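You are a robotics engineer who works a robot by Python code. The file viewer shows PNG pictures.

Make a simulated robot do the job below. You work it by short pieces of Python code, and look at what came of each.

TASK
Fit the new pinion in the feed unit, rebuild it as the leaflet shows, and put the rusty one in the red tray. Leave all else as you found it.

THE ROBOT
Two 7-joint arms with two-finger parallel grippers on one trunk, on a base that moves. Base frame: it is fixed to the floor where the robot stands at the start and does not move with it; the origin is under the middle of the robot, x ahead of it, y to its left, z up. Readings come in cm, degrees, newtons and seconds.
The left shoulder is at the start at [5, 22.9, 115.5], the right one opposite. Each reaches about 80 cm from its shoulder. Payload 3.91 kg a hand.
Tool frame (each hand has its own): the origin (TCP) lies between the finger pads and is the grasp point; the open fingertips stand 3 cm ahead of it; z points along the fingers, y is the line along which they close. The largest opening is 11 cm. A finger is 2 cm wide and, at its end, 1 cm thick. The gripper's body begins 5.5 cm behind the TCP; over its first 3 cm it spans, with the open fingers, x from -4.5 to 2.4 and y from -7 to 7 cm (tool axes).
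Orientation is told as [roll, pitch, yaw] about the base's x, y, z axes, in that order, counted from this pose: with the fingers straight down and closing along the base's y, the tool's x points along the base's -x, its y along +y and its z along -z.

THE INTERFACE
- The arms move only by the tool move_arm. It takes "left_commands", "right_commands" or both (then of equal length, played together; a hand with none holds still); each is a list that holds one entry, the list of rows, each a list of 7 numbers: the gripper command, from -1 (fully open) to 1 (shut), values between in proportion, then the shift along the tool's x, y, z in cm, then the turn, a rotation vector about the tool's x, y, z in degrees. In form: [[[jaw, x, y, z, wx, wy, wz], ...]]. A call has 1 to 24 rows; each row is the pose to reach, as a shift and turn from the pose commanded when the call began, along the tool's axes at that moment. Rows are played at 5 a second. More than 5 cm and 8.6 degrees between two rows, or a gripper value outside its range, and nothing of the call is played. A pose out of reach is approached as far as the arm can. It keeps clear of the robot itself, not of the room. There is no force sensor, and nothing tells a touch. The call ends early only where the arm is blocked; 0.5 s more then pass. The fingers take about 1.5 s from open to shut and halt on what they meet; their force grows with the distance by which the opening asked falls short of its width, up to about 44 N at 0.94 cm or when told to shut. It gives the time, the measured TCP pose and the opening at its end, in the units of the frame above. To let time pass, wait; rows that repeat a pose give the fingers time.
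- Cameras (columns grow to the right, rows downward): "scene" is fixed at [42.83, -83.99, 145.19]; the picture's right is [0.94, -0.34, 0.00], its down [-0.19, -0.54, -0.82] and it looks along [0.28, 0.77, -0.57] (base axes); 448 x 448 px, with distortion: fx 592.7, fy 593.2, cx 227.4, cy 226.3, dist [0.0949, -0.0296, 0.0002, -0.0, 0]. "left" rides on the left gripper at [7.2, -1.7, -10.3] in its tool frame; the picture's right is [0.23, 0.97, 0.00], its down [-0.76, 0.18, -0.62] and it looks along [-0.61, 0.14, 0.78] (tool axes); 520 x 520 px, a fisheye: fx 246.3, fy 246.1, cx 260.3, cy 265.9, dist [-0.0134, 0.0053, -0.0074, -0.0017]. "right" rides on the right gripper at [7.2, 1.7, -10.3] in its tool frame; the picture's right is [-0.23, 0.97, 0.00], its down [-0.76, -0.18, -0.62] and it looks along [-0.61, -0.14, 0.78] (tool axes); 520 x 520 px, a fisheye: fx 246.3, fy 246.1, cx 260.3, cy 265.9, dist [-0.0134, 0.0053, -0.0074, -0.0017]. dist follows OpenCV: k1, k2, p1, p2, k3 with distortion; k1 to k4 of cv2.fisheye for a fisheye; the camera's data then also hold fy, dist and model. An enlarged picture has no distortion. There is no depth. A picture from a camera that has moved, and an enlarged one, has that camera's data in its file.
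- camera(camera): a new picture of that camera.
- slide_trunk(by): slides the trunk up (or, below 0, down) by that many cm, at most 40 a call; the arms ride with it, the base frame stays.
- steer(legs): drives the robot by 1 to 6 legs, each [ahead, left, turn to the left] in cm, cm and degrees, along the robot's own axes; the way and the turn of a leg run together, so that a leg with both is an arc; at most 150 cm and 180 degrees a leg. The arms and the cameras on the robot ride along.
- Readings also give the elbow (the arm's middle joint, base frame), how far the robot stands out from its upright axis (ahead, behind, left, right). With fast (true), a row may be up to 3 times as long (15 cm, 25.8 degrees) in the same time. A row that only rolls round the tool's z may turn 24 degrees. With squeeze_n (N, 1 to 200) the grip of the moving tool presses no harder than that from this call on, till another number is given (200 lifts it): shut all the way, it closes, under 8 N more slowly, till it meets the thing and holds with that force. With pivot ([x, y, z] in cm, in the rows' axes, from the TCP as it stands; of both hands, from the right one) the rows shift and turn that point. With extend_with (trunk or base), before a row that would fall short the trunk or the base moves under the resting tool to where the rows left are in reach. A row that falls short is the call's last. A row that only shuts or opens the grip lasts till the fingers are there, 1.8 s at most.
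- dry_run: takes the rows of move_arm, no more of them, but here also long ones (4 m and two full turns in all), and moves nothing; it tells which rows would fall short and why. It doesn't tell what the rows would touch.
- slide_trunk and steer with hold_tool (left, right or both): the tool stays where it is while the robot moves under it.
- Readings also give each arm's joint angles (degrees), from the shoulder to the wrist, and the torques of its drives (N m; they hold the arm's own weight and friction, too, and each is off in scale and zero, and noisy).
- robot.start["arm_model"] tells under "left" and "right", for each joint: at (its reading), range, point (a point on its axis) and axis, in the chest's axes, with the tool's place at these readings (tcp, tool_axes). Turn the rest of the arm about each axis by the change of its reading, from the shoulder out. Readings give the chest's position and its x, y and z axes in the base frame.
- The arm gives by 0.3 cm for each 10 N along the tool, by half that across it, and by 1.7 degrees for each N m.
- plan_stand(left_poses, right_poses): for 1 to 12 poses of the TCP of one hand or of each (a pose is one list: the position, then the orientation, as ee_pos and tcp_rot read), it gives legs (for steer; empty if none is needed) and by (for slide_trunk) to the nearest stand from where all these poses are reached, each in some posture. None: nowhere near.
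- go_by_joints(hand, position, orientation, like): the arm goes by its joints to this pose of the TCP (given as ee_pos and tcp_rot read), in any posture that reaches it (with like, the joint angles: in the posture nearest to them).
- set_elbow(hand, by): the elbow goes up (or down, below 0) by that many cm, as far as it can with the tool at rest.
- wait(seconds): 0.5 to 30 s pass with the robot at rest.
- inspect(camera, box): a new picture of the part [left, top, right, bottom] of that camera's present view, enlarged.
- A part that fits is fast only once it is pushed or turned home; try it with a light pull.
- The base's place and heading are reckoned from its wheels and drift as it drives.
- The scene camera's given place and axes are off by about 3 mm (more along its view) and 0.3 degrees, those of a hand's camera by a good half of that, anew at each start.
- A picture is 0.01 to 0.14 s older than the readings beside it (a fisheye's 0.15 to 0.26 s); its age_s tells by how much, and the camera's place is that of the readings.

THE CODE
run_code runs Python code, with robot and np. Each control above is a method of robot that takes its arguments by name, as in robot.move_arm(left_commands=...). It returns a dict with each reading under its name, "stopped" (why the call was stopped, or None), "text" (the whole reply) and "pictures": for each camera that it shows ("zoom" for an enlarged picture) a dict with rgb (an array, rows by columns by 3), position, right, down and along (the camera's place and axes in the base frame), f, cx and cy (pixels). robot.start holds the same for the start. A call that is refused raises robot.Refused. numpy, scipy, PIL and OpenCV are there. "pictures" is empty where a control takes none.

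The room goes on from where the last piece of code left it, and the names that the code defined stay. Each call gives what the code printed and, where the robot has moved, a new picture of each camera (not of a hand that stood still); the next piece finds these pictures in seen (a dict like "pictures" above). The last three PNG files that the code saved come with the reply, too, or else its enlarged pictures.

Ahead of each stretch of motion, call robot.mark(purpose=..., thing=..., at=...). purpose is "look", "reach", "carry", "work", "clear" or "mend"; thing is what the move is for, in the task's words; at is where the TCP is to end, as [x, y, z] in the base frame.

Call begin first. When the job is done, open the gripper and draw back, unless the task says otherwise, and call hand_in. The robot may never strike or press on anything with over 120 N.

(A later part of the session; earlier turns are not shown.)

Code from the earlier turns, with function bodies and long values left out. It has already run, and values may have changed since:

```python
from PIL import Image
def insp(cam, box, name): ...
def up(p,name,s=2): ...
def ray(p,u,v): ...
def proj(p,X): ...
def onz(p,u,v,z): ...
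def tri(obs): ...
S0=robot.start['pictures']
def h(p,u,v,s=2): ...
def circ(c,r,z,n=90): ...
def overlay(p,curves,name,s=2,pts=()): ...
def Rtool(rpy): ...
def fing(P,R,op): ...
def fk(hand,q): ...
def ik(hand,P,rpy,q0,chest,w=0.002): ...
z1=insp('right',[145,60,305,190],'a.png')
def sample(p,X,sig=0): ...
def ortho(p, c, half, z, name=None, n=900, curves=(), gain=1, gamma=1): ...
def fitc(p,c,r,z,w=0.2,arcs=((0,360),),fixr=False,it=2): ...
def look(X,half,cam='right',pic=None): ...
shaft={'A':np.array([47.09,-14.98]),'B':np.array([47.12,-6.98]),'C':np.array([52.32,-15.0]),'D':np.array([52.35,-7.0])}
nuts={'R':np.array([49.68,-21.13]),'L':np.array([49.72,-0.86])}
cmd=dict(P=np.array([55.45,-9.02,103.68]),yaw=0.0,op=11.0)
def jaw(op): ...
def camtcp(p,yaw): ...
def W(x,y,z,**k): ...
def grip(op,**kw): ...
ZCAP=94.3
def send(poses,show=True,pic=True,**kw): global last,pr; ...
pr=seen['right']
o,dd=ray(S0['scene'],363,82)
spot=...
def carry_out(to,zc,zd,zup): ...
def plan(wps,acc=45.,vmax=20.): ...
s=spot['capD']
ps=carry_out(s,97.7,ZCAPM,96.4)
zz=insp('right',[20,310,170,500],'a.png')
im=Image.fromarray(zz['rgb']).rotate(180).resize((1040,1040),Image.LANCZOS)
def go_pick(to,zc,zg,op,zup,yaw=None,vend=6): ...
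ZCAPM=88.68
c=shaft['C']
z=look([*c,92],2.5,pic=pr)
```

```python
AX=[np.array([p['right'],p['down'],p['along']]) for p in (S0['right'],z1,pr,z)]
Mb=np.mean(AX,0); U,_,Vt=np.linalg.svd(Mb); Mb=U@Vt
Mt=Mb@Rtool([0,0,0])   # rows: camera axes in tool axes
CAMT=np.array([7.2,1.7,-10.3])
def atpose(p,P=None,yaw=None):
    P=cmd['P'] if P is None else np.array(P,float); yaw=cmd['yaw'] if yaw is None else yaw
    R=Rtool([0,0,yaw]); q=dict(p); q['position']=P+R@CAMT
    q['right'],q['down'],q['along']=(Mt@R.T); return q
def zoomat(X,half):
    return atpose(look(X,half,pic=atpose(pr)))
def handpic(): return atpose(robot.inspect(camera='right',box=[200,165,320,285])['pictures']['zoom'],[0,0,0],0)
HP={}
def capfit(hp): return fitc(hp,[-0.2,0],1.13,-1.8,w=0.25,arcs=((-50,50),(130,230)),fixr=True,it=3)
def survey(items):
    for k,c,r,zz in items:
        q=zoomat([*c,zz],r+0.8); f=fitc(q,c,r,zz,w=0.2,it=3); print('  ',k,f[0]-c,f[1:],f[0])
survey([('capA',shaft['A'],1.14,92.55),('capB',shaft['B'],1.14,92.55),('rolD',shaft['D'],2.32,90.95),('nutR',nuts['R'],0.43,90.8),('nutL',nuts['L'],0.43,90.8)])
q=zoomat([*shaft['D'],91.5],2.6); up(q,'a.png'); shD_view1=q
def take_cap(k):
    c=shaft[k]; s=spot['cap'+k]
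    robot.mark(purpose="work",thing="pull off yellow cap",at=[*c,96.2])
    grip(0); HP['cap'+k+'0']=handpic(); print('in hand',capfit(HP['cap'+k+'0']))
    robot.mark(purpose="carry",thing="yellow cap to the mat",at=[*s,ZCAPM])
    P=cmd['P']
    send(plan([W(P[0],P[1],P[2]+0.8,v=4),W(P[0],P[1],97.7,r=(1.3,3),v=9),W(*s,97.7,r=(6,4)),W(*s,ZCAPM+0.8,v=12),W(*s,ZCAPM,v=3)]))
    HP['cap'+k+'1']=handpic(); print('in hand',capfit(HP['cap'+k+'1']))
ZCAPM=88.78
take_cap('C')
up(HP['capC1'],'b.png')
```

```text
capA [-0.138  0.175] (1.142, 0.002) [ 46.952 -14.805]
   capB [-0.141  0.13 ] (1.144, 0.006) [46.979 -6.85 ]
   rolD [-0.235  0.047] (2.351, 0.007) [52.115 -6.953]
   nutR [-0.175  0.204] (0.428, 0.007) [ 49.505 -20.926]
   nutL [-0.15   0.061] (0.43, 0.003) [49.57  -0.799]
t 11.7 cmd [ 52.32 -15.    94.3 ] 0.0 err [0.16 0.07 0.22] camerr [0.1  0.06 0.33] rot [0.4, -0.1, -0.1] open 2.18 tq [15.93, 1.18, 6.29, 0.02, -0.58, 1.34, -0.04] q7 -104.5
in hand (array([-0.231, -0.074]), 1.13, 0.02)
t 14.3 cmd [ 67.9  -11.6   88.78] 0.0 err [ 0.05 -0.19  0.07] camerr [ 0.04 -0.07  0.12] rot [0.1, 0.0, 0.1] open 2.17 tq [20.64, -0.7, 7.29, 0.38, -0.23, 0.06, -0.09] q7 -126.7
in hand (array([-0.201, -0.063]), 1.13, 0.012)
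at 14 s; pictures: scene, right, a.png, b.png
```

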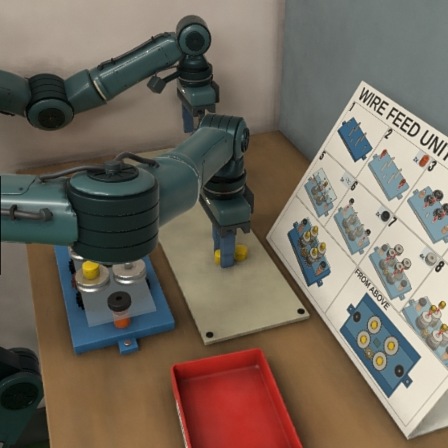

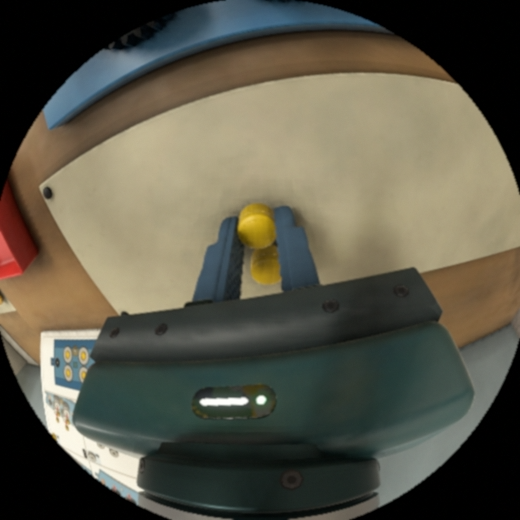

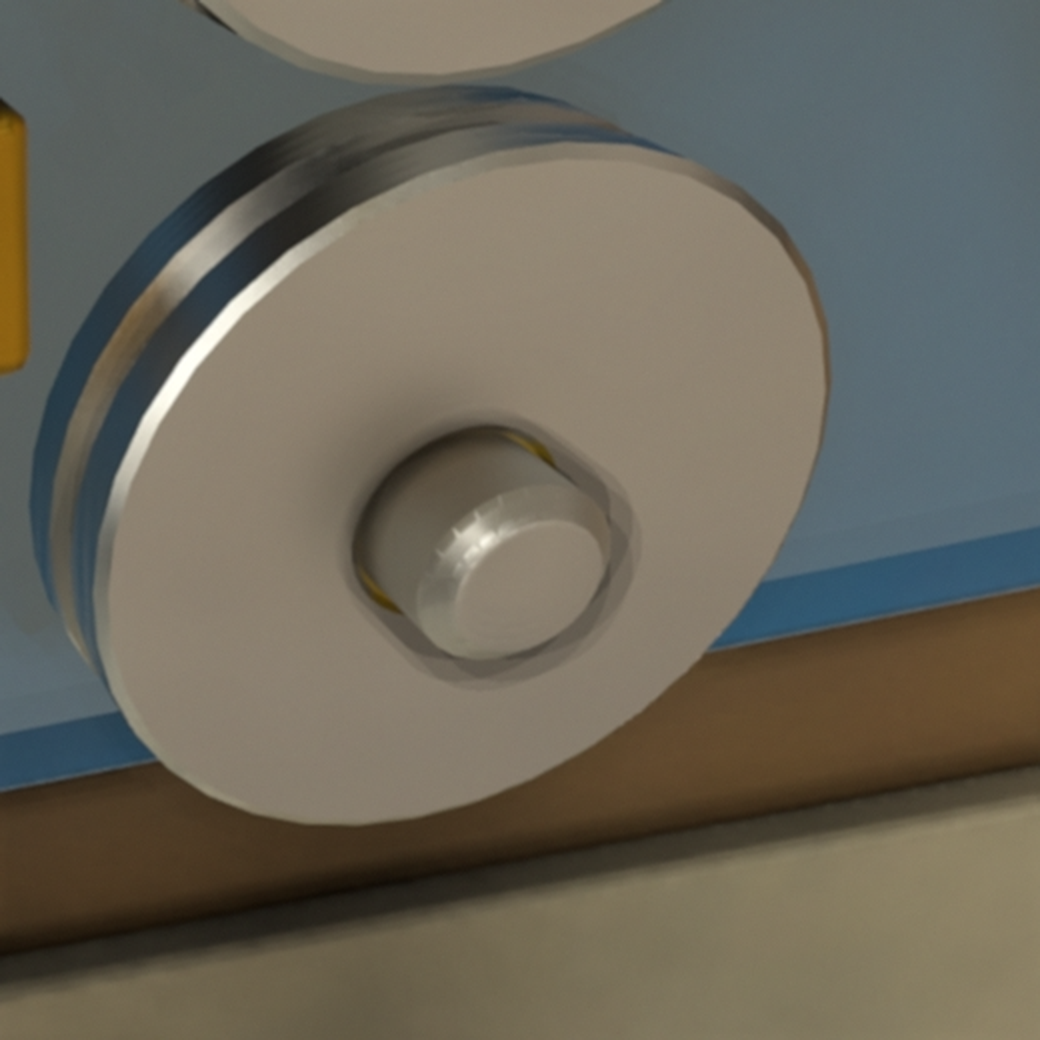

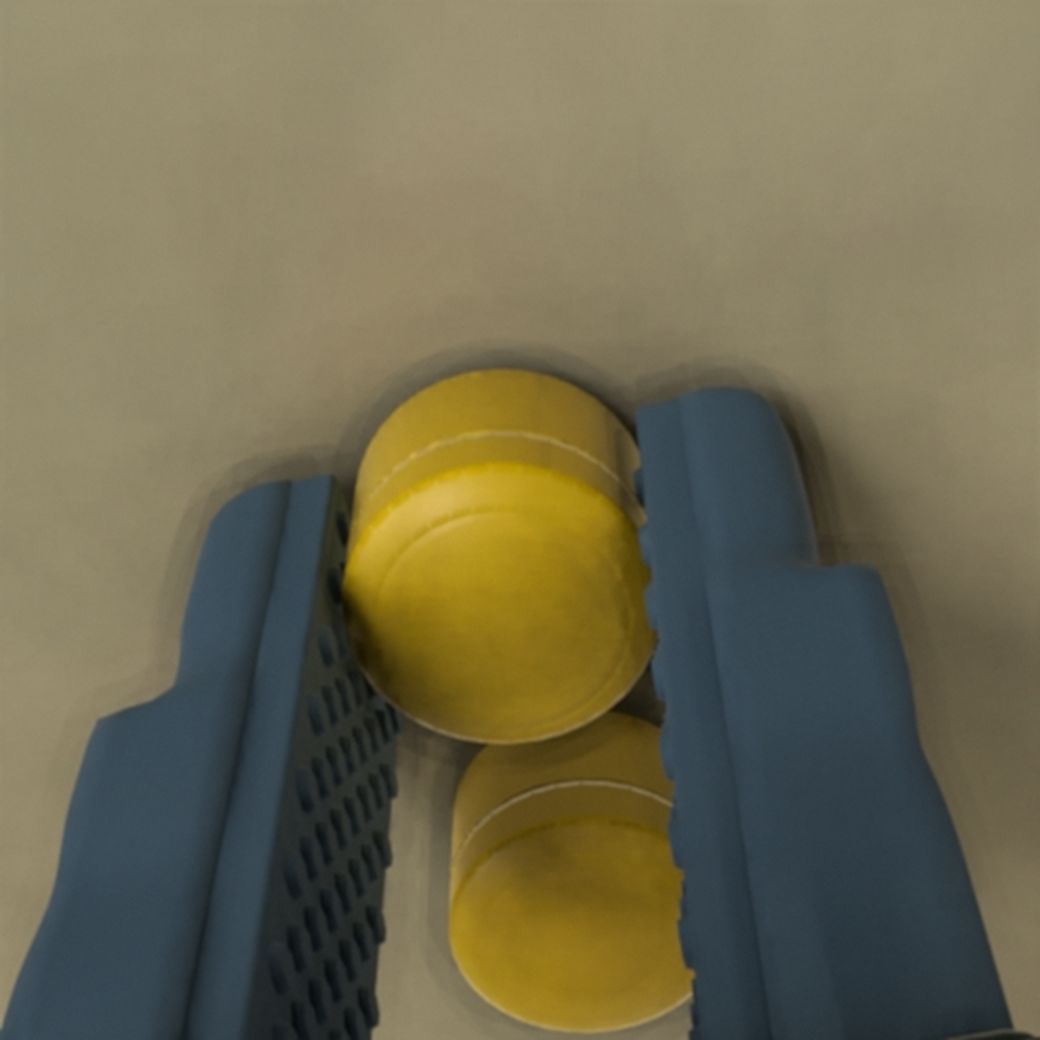

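```python
shaft={'A':np.array([46.92,-14.85]),'B':np.array([46.95,-6.88]),'C':np.array([52.13,-14.87]),'D':np.array([52.14,-6.92])}
nuts={'R':np.array([49.52,-21.0]),'L':np.array([49.56,-0.77])}
ZCAPM=88.75
def release(op,thing):
    robot.mark(purpose="clear",thing=thing,at=list(map(float,cmd['P']))); grip(op)
for k in 'BA':
    release(3.6,"yellow cap on the mat")
    c=shaft[k]
    robot.mark(purpose="reach",thing="yellow cap",at=[*c,ZCAP])
    send(go_pick(c,97.7,ZCAP,3.6,91.5))
    survey([('cap'+k,c,1.14,92.55),('rolC',shaft['C'],2.32,90.95),('rolD',shaft['D'],2.32,90.95),('nutR',nuts['R'],0.43,90.8),('nutL',nuts['L'],0.43,90.8)])
    take_cap(k)
up(HP['capA1'],'b.png')
```

```text
t 14.9 cmd [ 67.9  -11.6   88.78] 0.0 err [-0.02 -0.15  0.11] camerr [ 0.12 -0.03 -0.02] rot [0.0, 0.0, 0.1] open 3.59 tq [22.19, -0.51, 8.13, 0.41, -0.2, 0.15, -0.01] q7 -126.6
t 17.8 cmd [46.95 -6.88 94.3 ] 0.0 err [0.21 0.02 0.02] camerr [0.18 0.07 0.02] rot [0.0, 0.0, 0.1] open 3.59 tq [16.27, 0.09, 7.34, 0.54, -0.21, 0.1, -0.12] q7 -85.2
   capB [-0.151 -0.019] (1.115, 0.013) [46.799 -6.899]
   rolC [0.021 0.095] (2.342, 0.044) [ 52.151 -14.775]
   rolD [-0.265  0.105] (2.417, 0.034) [51.875 -6.815]
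   nutR [-0.166  0.138] (0.421, 0.043) [ 49.354 -20.862]
   nutL [ 0.101 -0.029] (0.358, 0.043) [49.661 -0.799]
t 18.6 cmd [46.95 -6.88 94.3 ] 0.0 err [ 0.22 -0.03  0.03] camerr [0.19 0.02 0.02] rot [0.0, 0.0, 0.1] open 2.19 tq [16.67, -0.8, 7.69, 0.47, -0.15, -0.11, -0.04] q7 -85.2
in hand (array([-0.005, -0.083]), 1.13, 0.022)
t 21.5 cmd [ 64.8  -11.6   88.75] 0.0 err [0.11 0.04 0.01] camerr [ 0.16 -0.04  0.03] rot [0.0, 0.0, 0.1] open 2.19 tq [20.16, -0.8, 7.76, 0.61, -0.25, 0.1, -0.03] q7 -121.1
in hand (array([-0.109,  0.122]), 1.13, 0.05)
t 22.1 cmd [ 64.8  -11.6   88.75] 0.0 err [0.16 0.02 0.14] camerr [0.13 0.12 0.05] rot [0.0, 0.0, 0.1] open 3.6 tq [19.73, 0.48, 7.02, 0.36, -0.23, 0.33, -0.04] q7 -121.0
t 24.9 cmd [ 46.92 -14.85  94.3 ] 0.0 err [0.11 0.1  0.07] camerr [ 0.13 -0.08  0.14] rot [0.0, 0.0, 0.1] open 3.55 tq [14.4, -0.58, 6.78, 0.4, -0.22, 0.12, -0.06] q7 -95.4
   capA [-0.153 -0.037] (1.111, 0.012) [ 46.767 -14.887]
   rolC [-0.174  0.109] (2.414, 0.035) [ 51.956 -14.761]
   rolD [-0.144 -0.135] (2.408, 0.029) [51.996 -7.055]
   nutR [-0.129 -0.138] (0.325, 0.031) [ 49.391 -21.138]
   nutL [-0.069 -0.036] (0.55, 0.037) [49.491 -0.806]
t 25.6 cmd [ 46.92 -14.85  94.3 ] 0.0 err [0.11 0.12 0.07] camerr [ 0.13 -0.07  0.14] rot [0.0, 0.0, 0.1] open 2.2 tq [14.81, -0.78, 6.81, 0.7, -0.14, 0.23, -0.02] q7 -95.4
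in hand (array([-0.208, -0.031]), 1.13, 0.03)
t 28.3 cmd [ 61.7  -11.6   88.75] 0.0 err [ 0.21 -0.17  0.1 ] camerr [ 0.21 -0.04  0.05] rot [0.0, 0.0, 0.1] open 2.17 tq [17.65, -0.89, 7.08, 0.77, -0.15, -0.03, -0.08] q7 -115.8
in hand (array([-0.207, -0.033]), 1.13, 0.03)
at 28 s; pictures: scene, right, b.png
```

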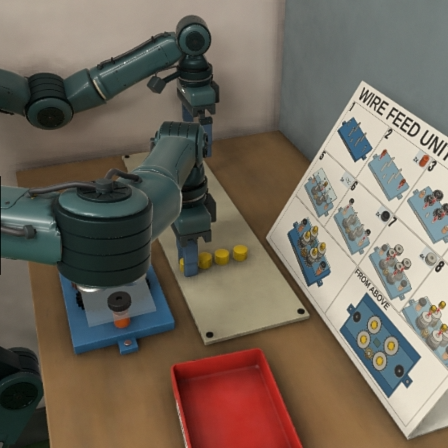

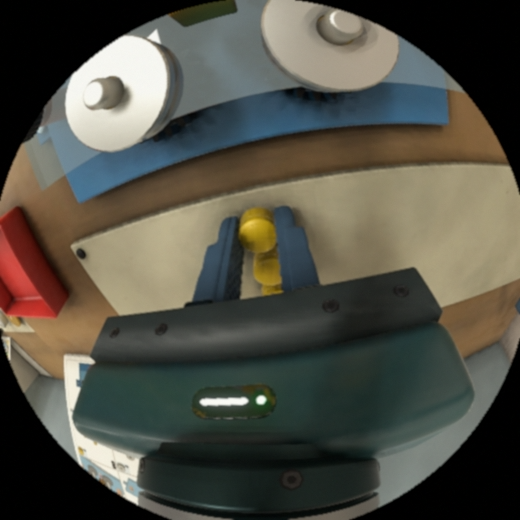

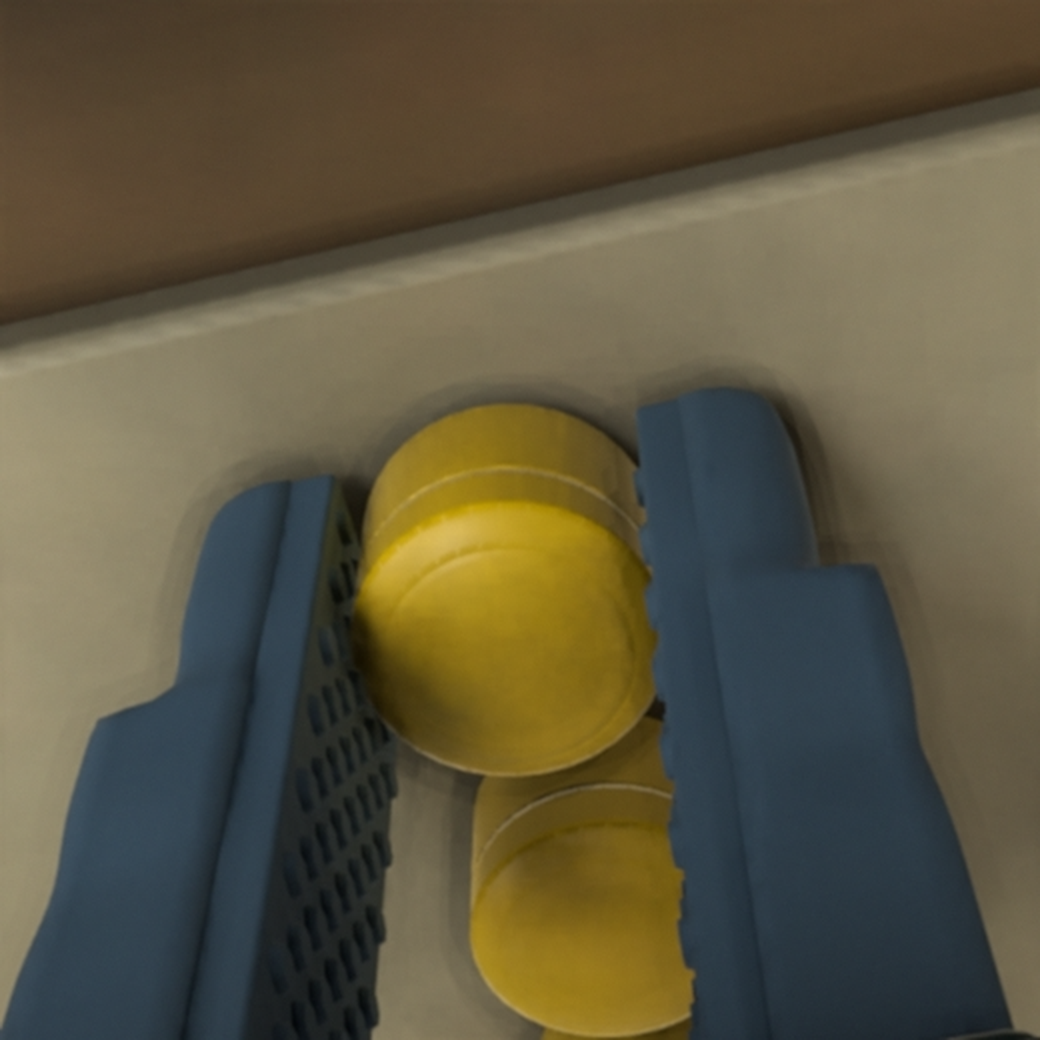

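```python
ZROL=92.55; ZROLM=88.93
release(3.6,"yellow cap on the mat")
c=shaft['D']
robot.mark(purpose="reach",thing="roller (far left)",at=[*c,ZROL])
P=cmd['P']
send(plan([W(P[0],P[1],97.0,r=(5,4),v=15,op=4.5),W(*c,97.0,r=(3,1.2),op=6.1),W(*c,ZROL,v=6)]))
q=zoomat([*c,91],3.6); overlay(q,[circ(c,2.35,90.95),circ(c,0.45,92.2),circ(c,0.6,90.95)],'a.png'); shD_view2=q
for k in 'AB':
    q=zoomat([*shaft[k],91.5],2.8); overlay(q,[circ(shaft[k],2.35,90.95),circ(shaft[k],0.45,92.2),circ(shaft[k],0.6,90.95)],k+'.png')
```

```text
t 28.9 cmd [ 61.7  -11.6   88.75] 0.0 err [ 0.18 -0.36  0.04] camerr [ 0.1  -0.36  0.03] rot [-0.2, -0.1, 0.0] open 3.5 tq [17.9, -2.35, 7.65, 1.8, 0.1, -0.73, -0.01] q7 -115.9
t 31.5 cmd [52.14 -6.92 92.55] 0.0 err [ 0.09 -0.02  0.02] camerr [0.   0.06 0.05] rot [0.2, 0.0, 0.1] open 6.0 tq [17.58, 0.04, 7.91, 0.31, -0.17, 0.14, -0.09] q7 -94.6
at 32 s; pictures: scene, right, a.png, A.png, B.png
```

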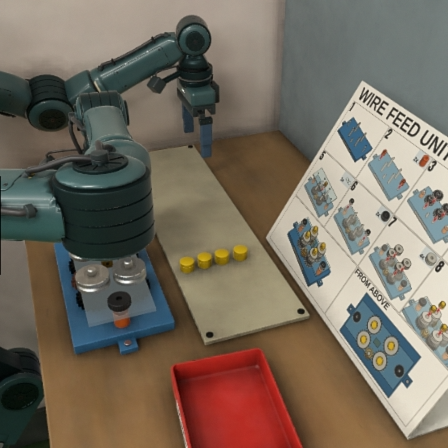

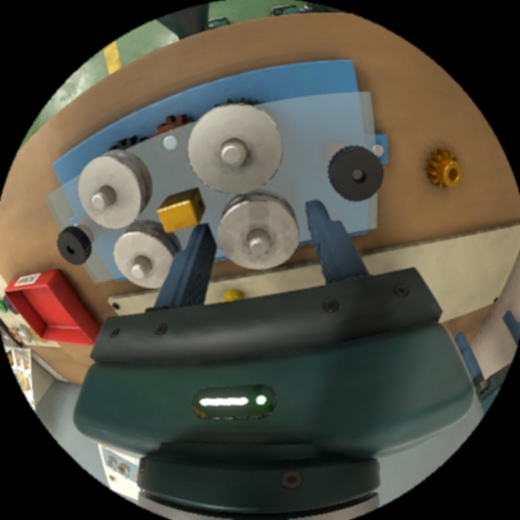

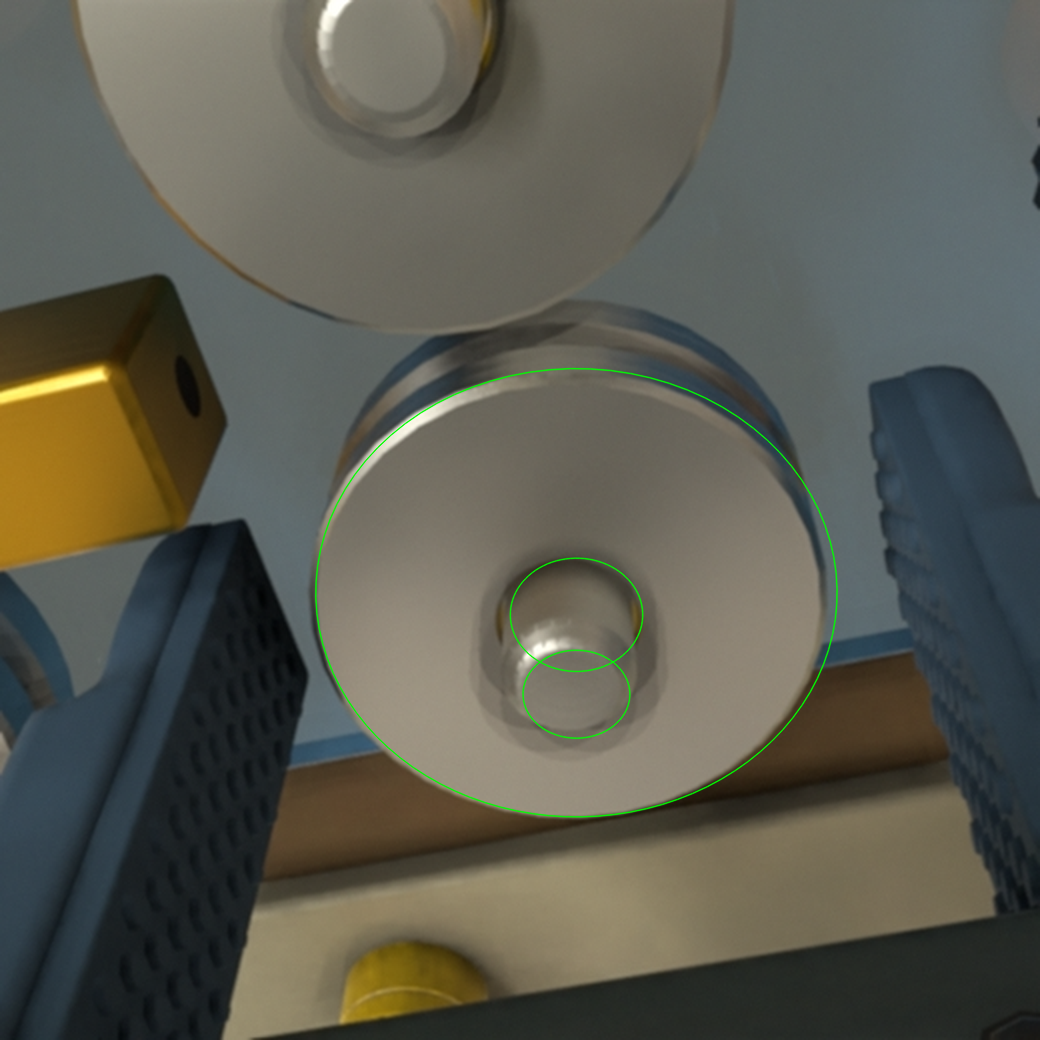

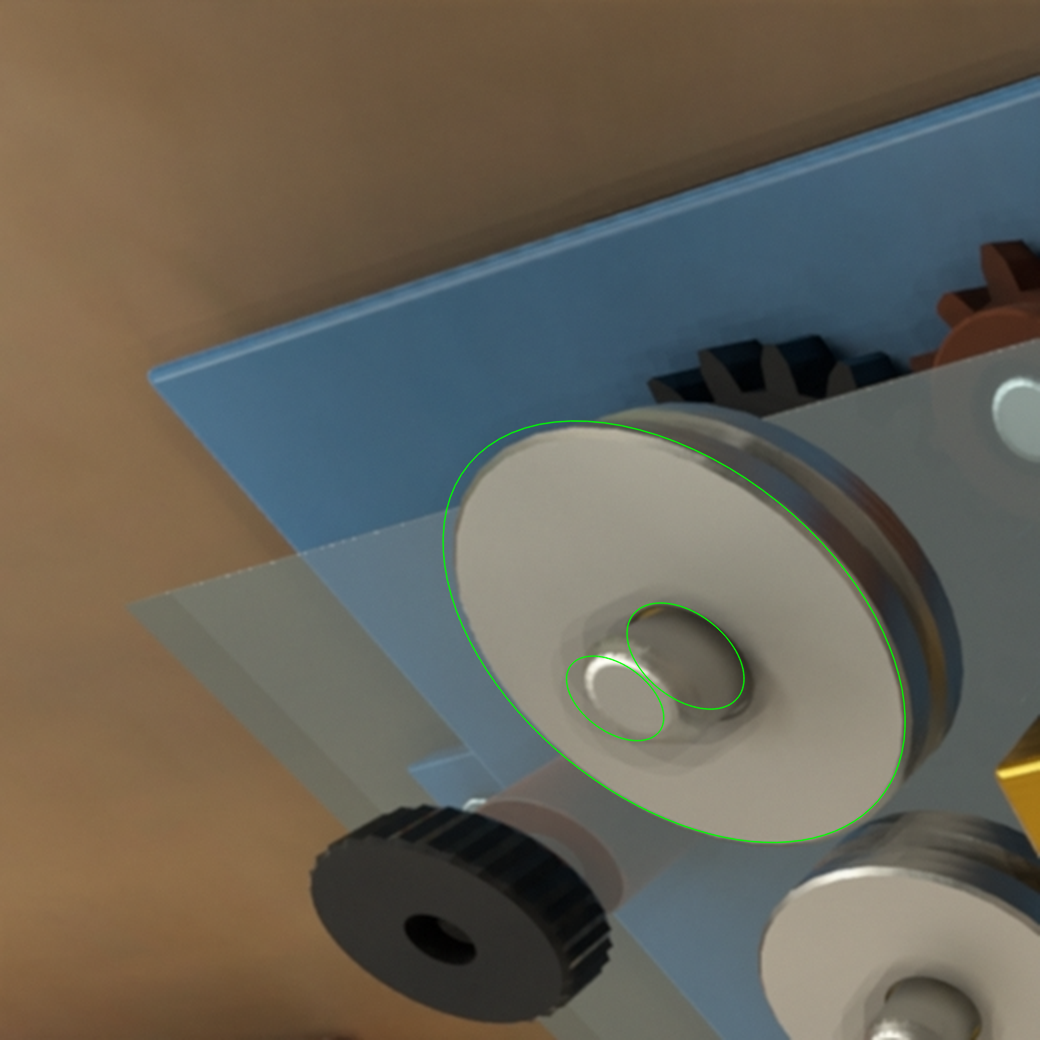

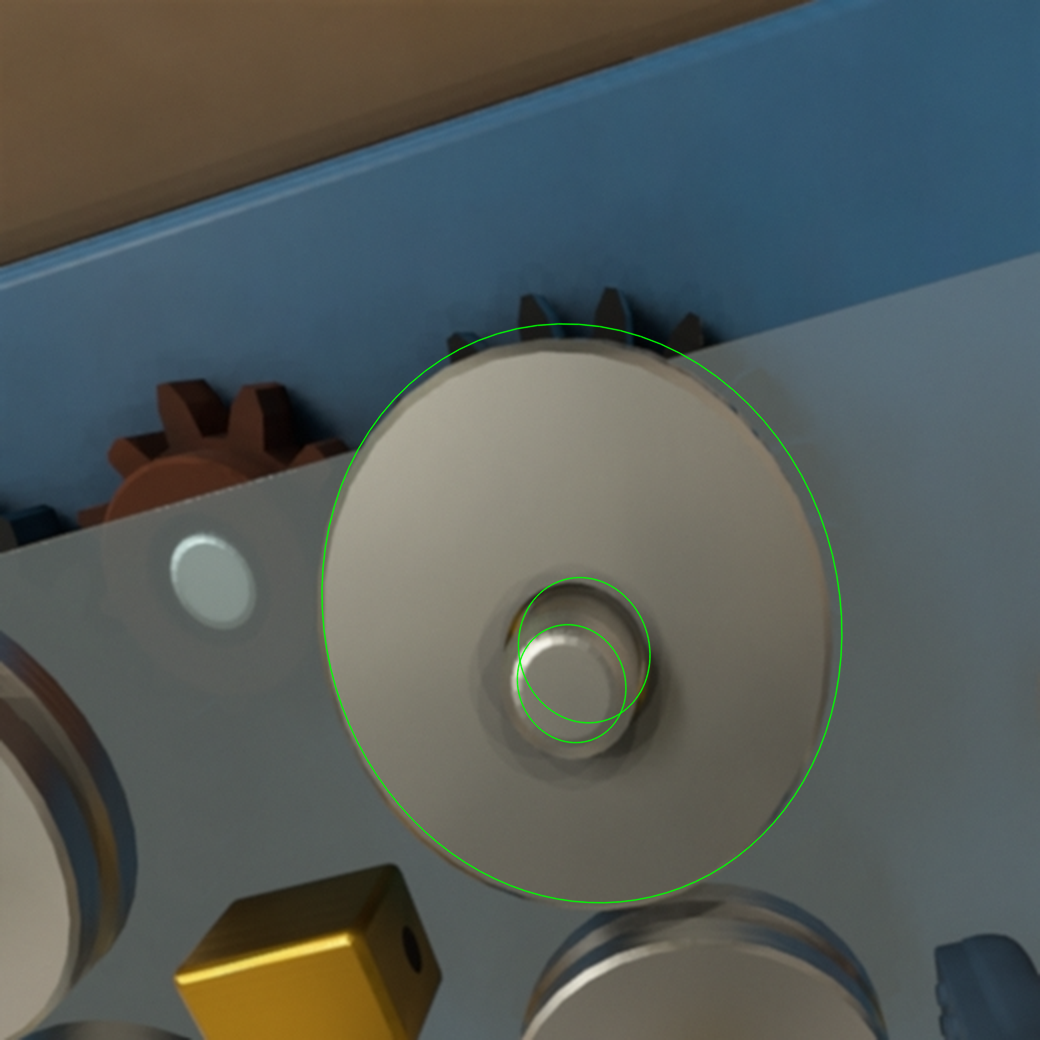

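```python
ZROLM=89.05
def take_rol(k):
    c=shaft[k]; s=spot['rol'+k]
    robot.mark(purpose="carry",thing="roller off its shaft to the mat",at=[*s,ZROLM])
    grip(0); HP['rol'+k+'0']=handpic()
    P=cmd['P']
    send(plan([W(P[0],P[1],97.6,r=(1.4,3),v=8),W(*s,97.6,r=(6,4)),W(*s,ZROLM+0.8,v=12),W(*s,ZROLM,v=3)]))
    HP['rol'+k+'1']=handpic()
    for j in '01': print('in hand',fitc(HP['rol'+k+j],[0,0],0.65,-1.62,w=0.25,it=3))
take_rol('D')
up(HP['rolD0'],'a.png');up(HP['rolD1'],'b.png')
```

```text
t 32.6 cmd [52.14 -6.92 92.55] 0.0 err [ 0.09 -0.02  0.03] camerr [0.01 0.05 0.05] rot [0.2, 0.0, 0.1] open 4.68 tq [17.97, -0.58, 7.82, 0.49, -0.09, 0.22, -0.02] q7 -94.6
t 35.9 cmd [ 68.1  -17.7   89.05] 0.0 err [ 0.3   0.01 -0.09] camerr [ 0.05 -0.01  0.01] rot [0.2, 0.0, 0.1] open 4.68 tq [23.27, -0.16, 8.81, 0.86, -0.16, 0.2, -0.03] q7 -132.4
in hand (array([ 0.075, -0.087]), 0.674, 0.016)
in hand (array([ 0.045, -0.083]), 0.622, 0.006)
at 36 s; pictures: scene, right, a.png, b.png
```

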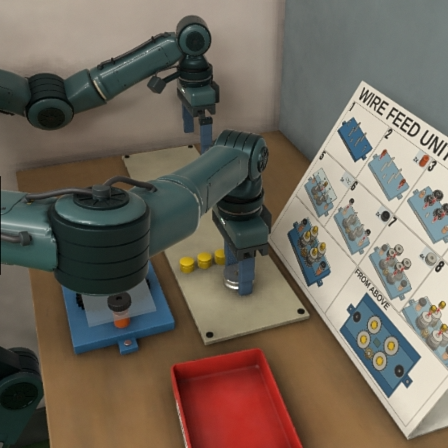

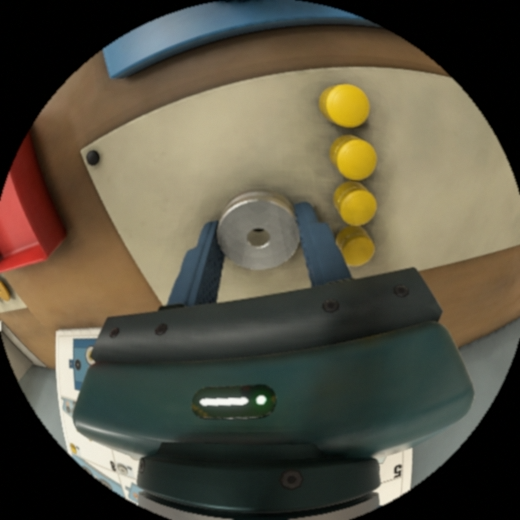

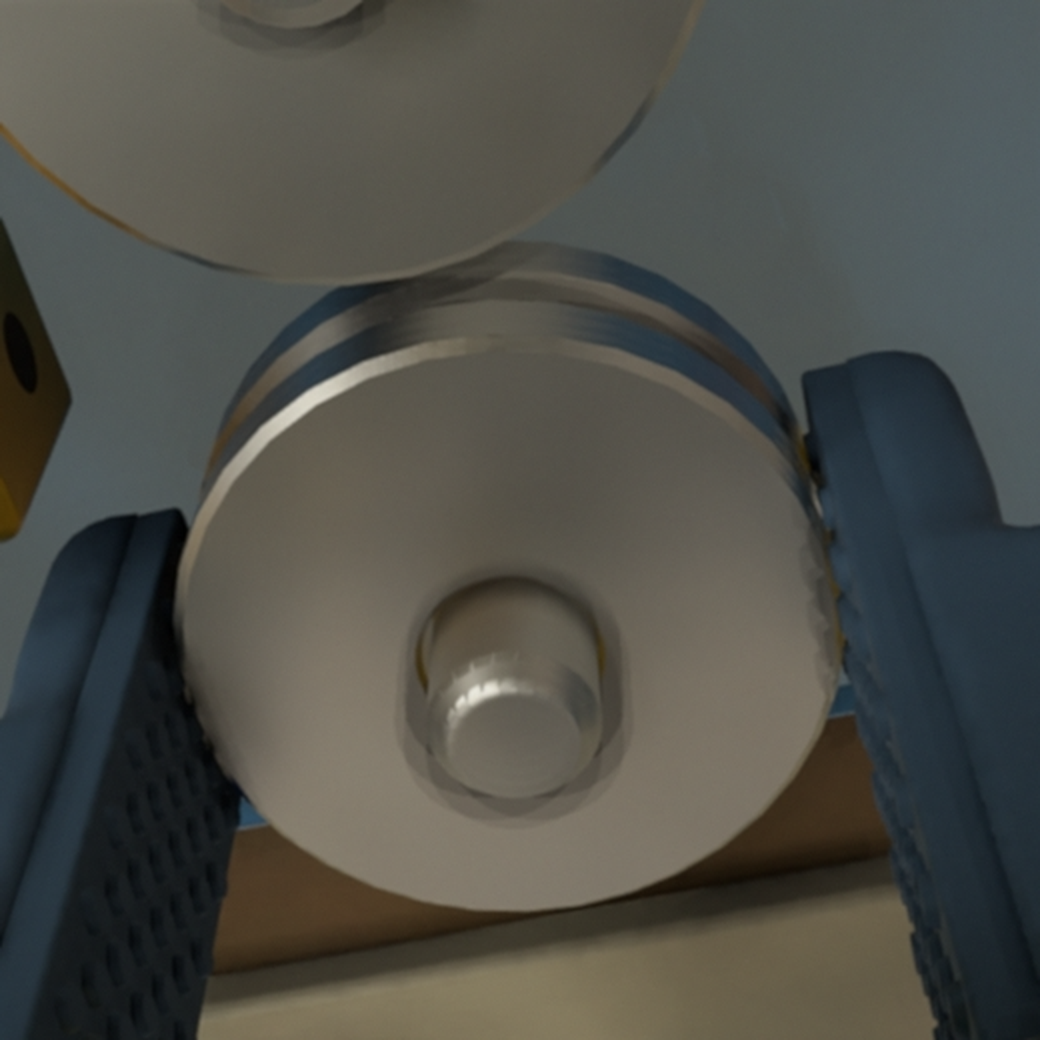

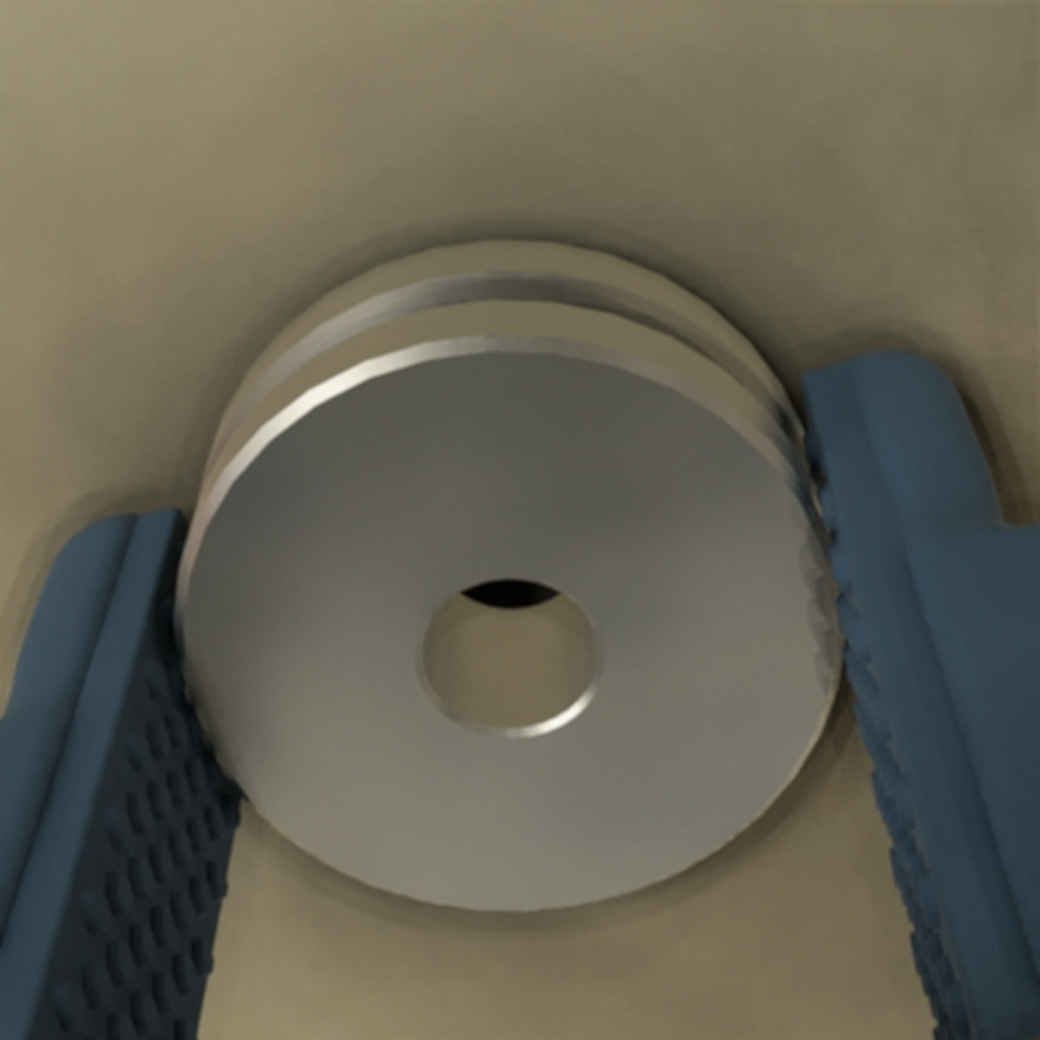

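```python
release(5.8,"roller on the mat")
hp=handpic(); print('after release',fitc(hp,[0,0],0.65,-1.62,w=0.25,it=3)); HP['rolD2']=hp; up(hp,'a.png')
c=shaft['C']
robot.mark(purpose="reach",thing="roller (far right)",at=[*c,ZROL])
send(go_pick(c,97.0,ZROL,6.1,91.8))
q=zoomat([*c,91],3.6); overlay(q,[circ(c,2.35,90.95),circ(c,0.45,92.05),circ(c,0.6,90.95)],'b.png')
q=zoomat([*shaft['D'],90.5],2.8); up(q,'c.png')
```

```text
t 36.5 cmd [ 68.1  -17.7   89.05] 0.0 err [ 0.32  0.02 -0.07] camerr [ 0.06 -0.01  0.02] rot [0.2, 0.0, 0.1] open 5.76 tq [21.68, -0.5, 7.86, 0.72, -0.13, 0.14, -0.02] q7 -132.4
after release (array([-0.07 , -0.062]), 0.614, 0.004)
t 39.5 cmd [ 52.13 -14.87  92.55] 0.0 err [ 0.23 -0.06  0.04] camerr [ 0.19 -0.02 -0.16] rot [-0.1, 0.1, 0.0] open 6.05 tq [16.52, 0.11, 7.42, 1.27, -0.22, 0.15, -0.03] q7 -103.8
at 40 s; pictures: scene, right, a.png, b.png, c.png
```

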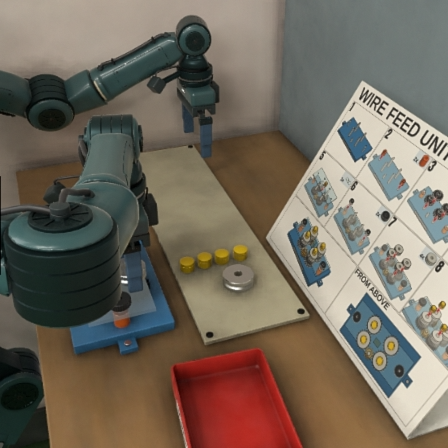

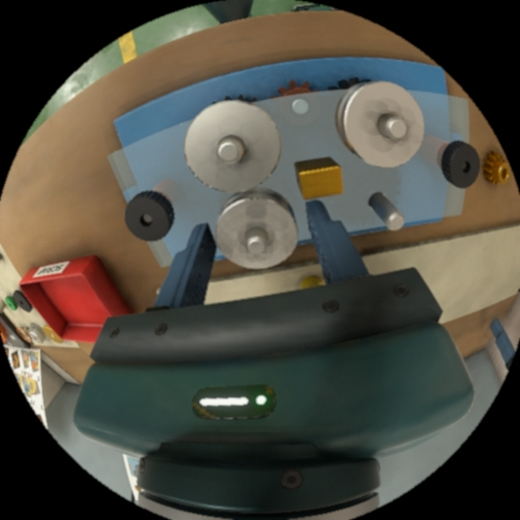

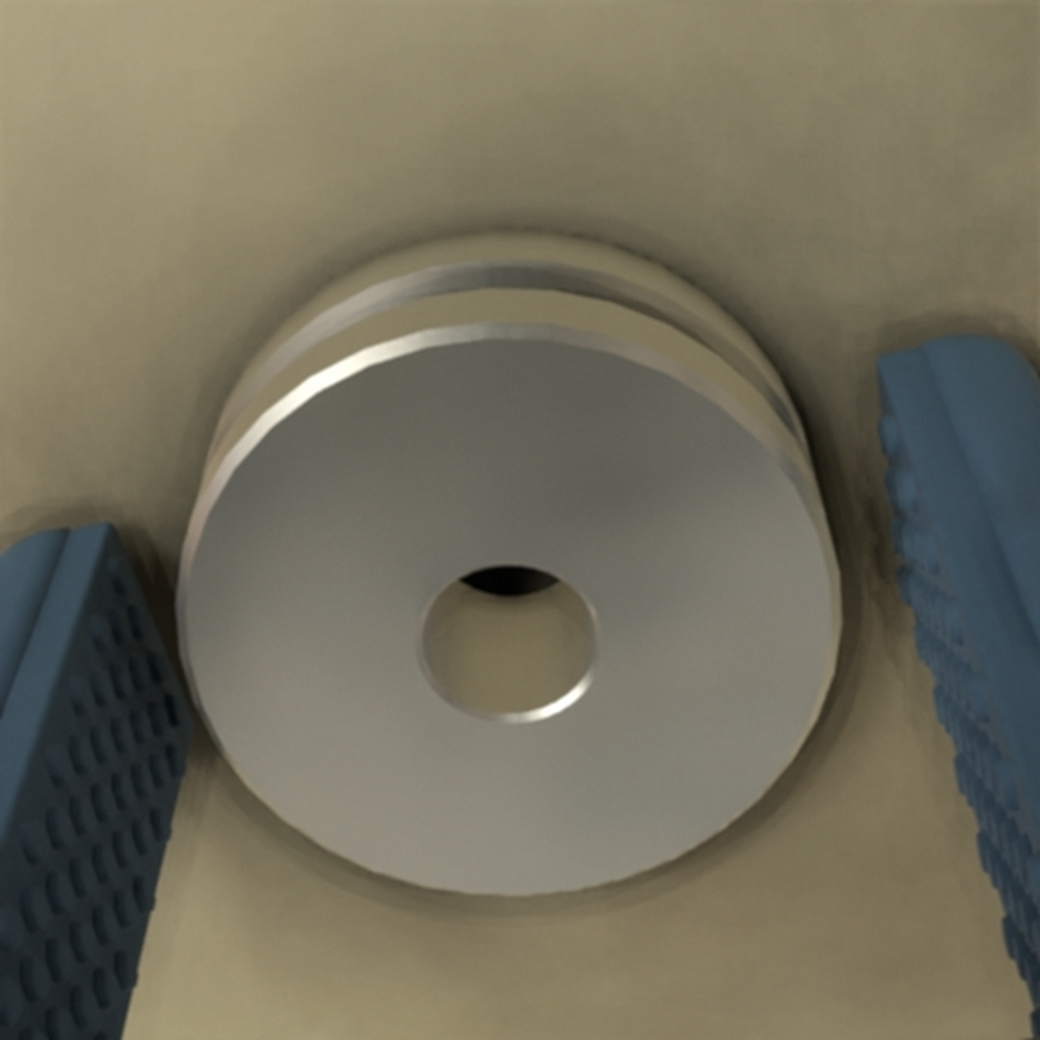

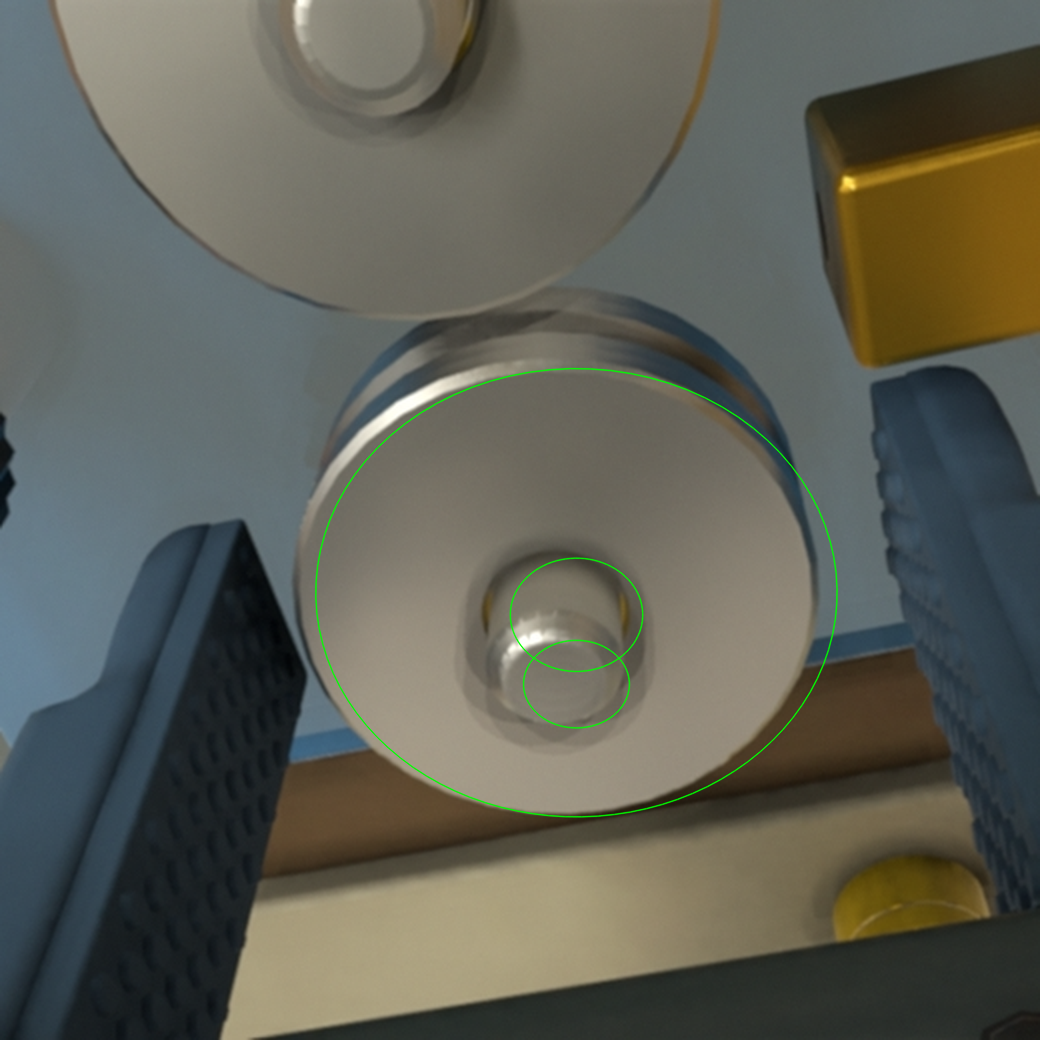

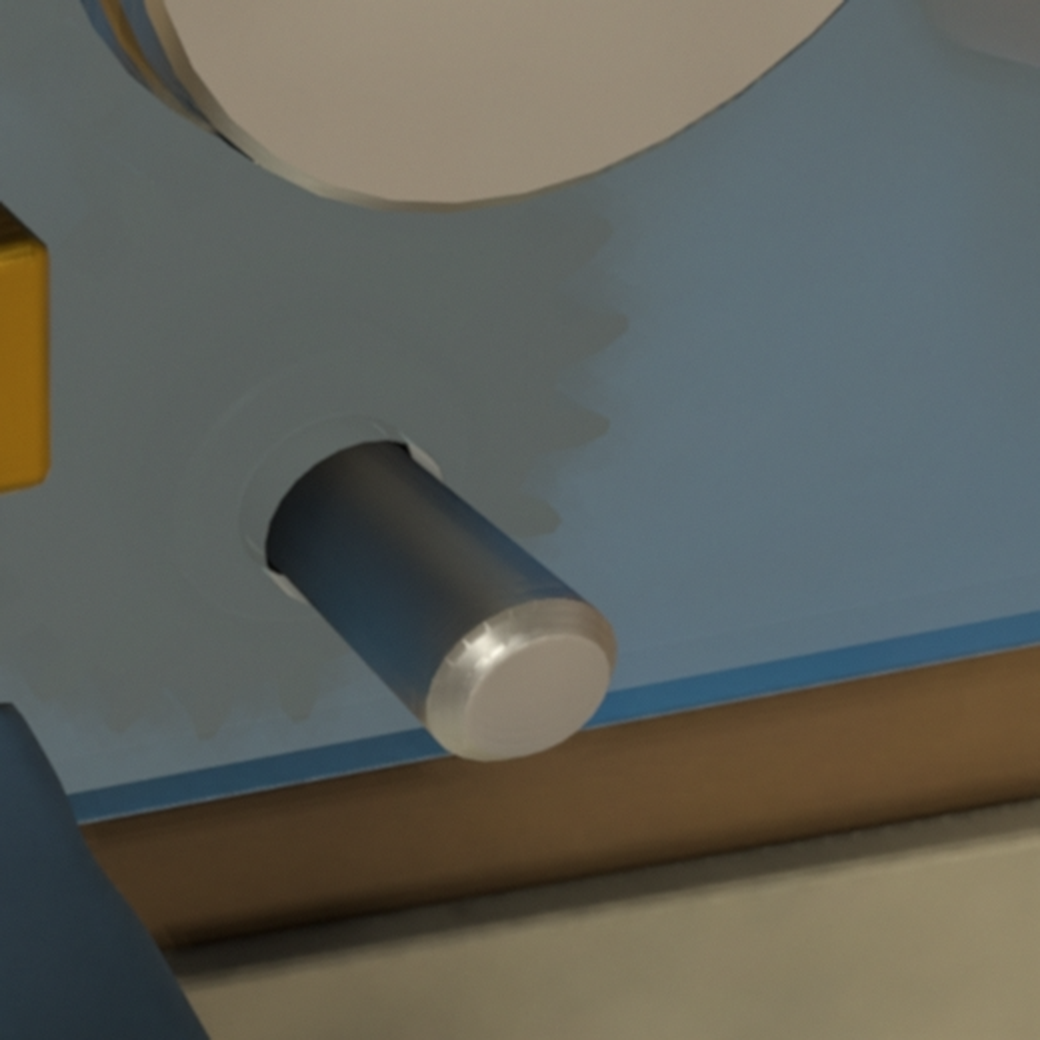

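```python
ZROLM=88.9
take_rol('C')
for k,prev in (('B','C'),('A','B')):
    release(5.8,"roller on the mat")
    hp=handpic(); print('after release',fitc(hp,[0,0],0.65,-1.62,w=0.25,it=3)); HP['rol'+prev+'2']=hp
    c=shaft[k]
    robot.mark(purpose="reach",thing="roller",at=[*c,ZROL])
    send(go_pick(c,97.0,ZROL,6.1,91.8))
    hp=handpic(); print('before grip',fitc(hp,[0,0],2.3,-1.62,w=0.25,it=3))
    take_rol(k)
up(HP['rolA1'],'b.png')
```

```text
t 40.6 cmd [ 52.13 -14.87  92.55] 0.0 err [ 0.23 -0.07  0.04] camerr [ 0.19 -0.03 -0.15] rot [-0.1, 0.1, 0.0] open 4.63 tq [16.55, 0.1, 7.73, 0.63, -0.08, 0.16, -0.07] q7 -103.9
t 43.9 cmd [ 68.1 -24.6  88.9] 0.0 err [ 0.23 -0.06  0.02] camerr [ 0.26  0.17 -0.06] rot [-0.2, 0.1, 0.0] open 4.63 tq [21.8, -0.79, 8.89, 0.41, -0.08, 0.15, -0.08] q7 -140.2
in hand (array([-0.029, -0.099]), 0.645, 0.018)
in hand (array([-0.026, -0.085]), 0.622, 0.005)
t 44.6 cmd [ 68.1 -24.6  88.9] 0.0 err [ 0.25 -0.05  0.02] camerr [ 0.27  0.17 -0.05] rot [-0.1, 0.1, 0.0] open 5.74 tq [20.44, -0.15, 8.17, 0.53, -0.18, 0.16, -0.05] q7 -140.3
after release (array([-0.064, -0.081]), 0.62, 0.003)
t 48.0 cmd [46.95 -6.88 92.55] 0.0 err [ 0.04 -0.12 -0.05] camerr [ 0.07  0.09 -0.1 ] rot [-0.3, -0.2, -0.2] open 6.06 tq [16.06, 0.24, 7.28, 1.28, -0.15, 0.15, -0.01] q7 -84.6
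before grip (array([-0.042, -0.067]), 2.351, 0.012)
t 49.0 cmd [46.95 -6.88 92.55] 0.0 err [ 0.03 -0.14 -0.05] camerr [ 0.06  0.08 -0.09] rot [-0.3, -0.1, -0.2] open 4.64 tq [16.45, 0.07, 7.49, 0.97, -0.17, 0.04, -0.05] q7 -84.6
t 52.2 cmd [ 62.9 -17.7  88.9] 0.0 err [ 0.25 -0.03  0.04] camerr [ 0.08  0.   -0.05] rot [-0.3, -0.2, -0.2] open 4.64 tq [20.74, 0.28, 9.19, 1.46, -0.23, 0.14, -0.02] q7 -123.7
in hand (array([ 0.009, -0.086]), 0.631, 0.019)
in hand (array([ 0.047, -0.127]), 0.647, 0.015)
t 52.8 cmd [ 62.9 -17.7  88.9] 0.0 err [ 0.26 -0.03  0.05] camerr [ 0.08  0.   -0.03] rot [-0.3, -0.2, -0.2] open 5.76 tq [19.34, -0.31, 8.26, 0.71, -0.14, 0.2, -0.03] q7 -123.7
after release (array([-0.06 , -0.101]), 0.642, 0.012)
t 55.7 cmd [ 46.92 -14.85  92.55] 0.0 err [ 0.07 -0.02  0.09] camerr [ 0.06 -0.13 -0.05] rot [-0.1, -0.2, 0.0] open 6.06 tq [14.04, -0.71, 7.17, 0.98, -0.22, 0.14, -0.03] q7 -95.2
before grip (array([-0.024, -0.004]), 2.348, 0.01)
t 56.9 cmd [ 46.92 -14.85  92.55] 0.0 err [ 0.07 -0.07 -0.04] camerr [ 0.02 -0.17 -0.06] rot [0.0, -0.1, 0.1] open 4.66 tq [14.86, 0.35, 6.41, 0.68, -0.16, 0.84, -0.06] q7 -95.3
t 60.6 cmd [ 62.9 -24.6  88.9] 0.0 err [ 0.04 -0.09  0.05] camerr [ 0.13 -0.04  0.04] rot [0.0, 0.0, 0.0] open 4.66 tq [20.4, -0.05, 8.98, 0.69, -0.25, 0.17, 0.01] q7 -132.3
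in hand (array([ 0.057, -0.095]), 0.645, 0.032)
in hand (array([ 0.055, -0.081]), 0.621, 0.004)
at 61 s; pictures: scene, right, b.png
```

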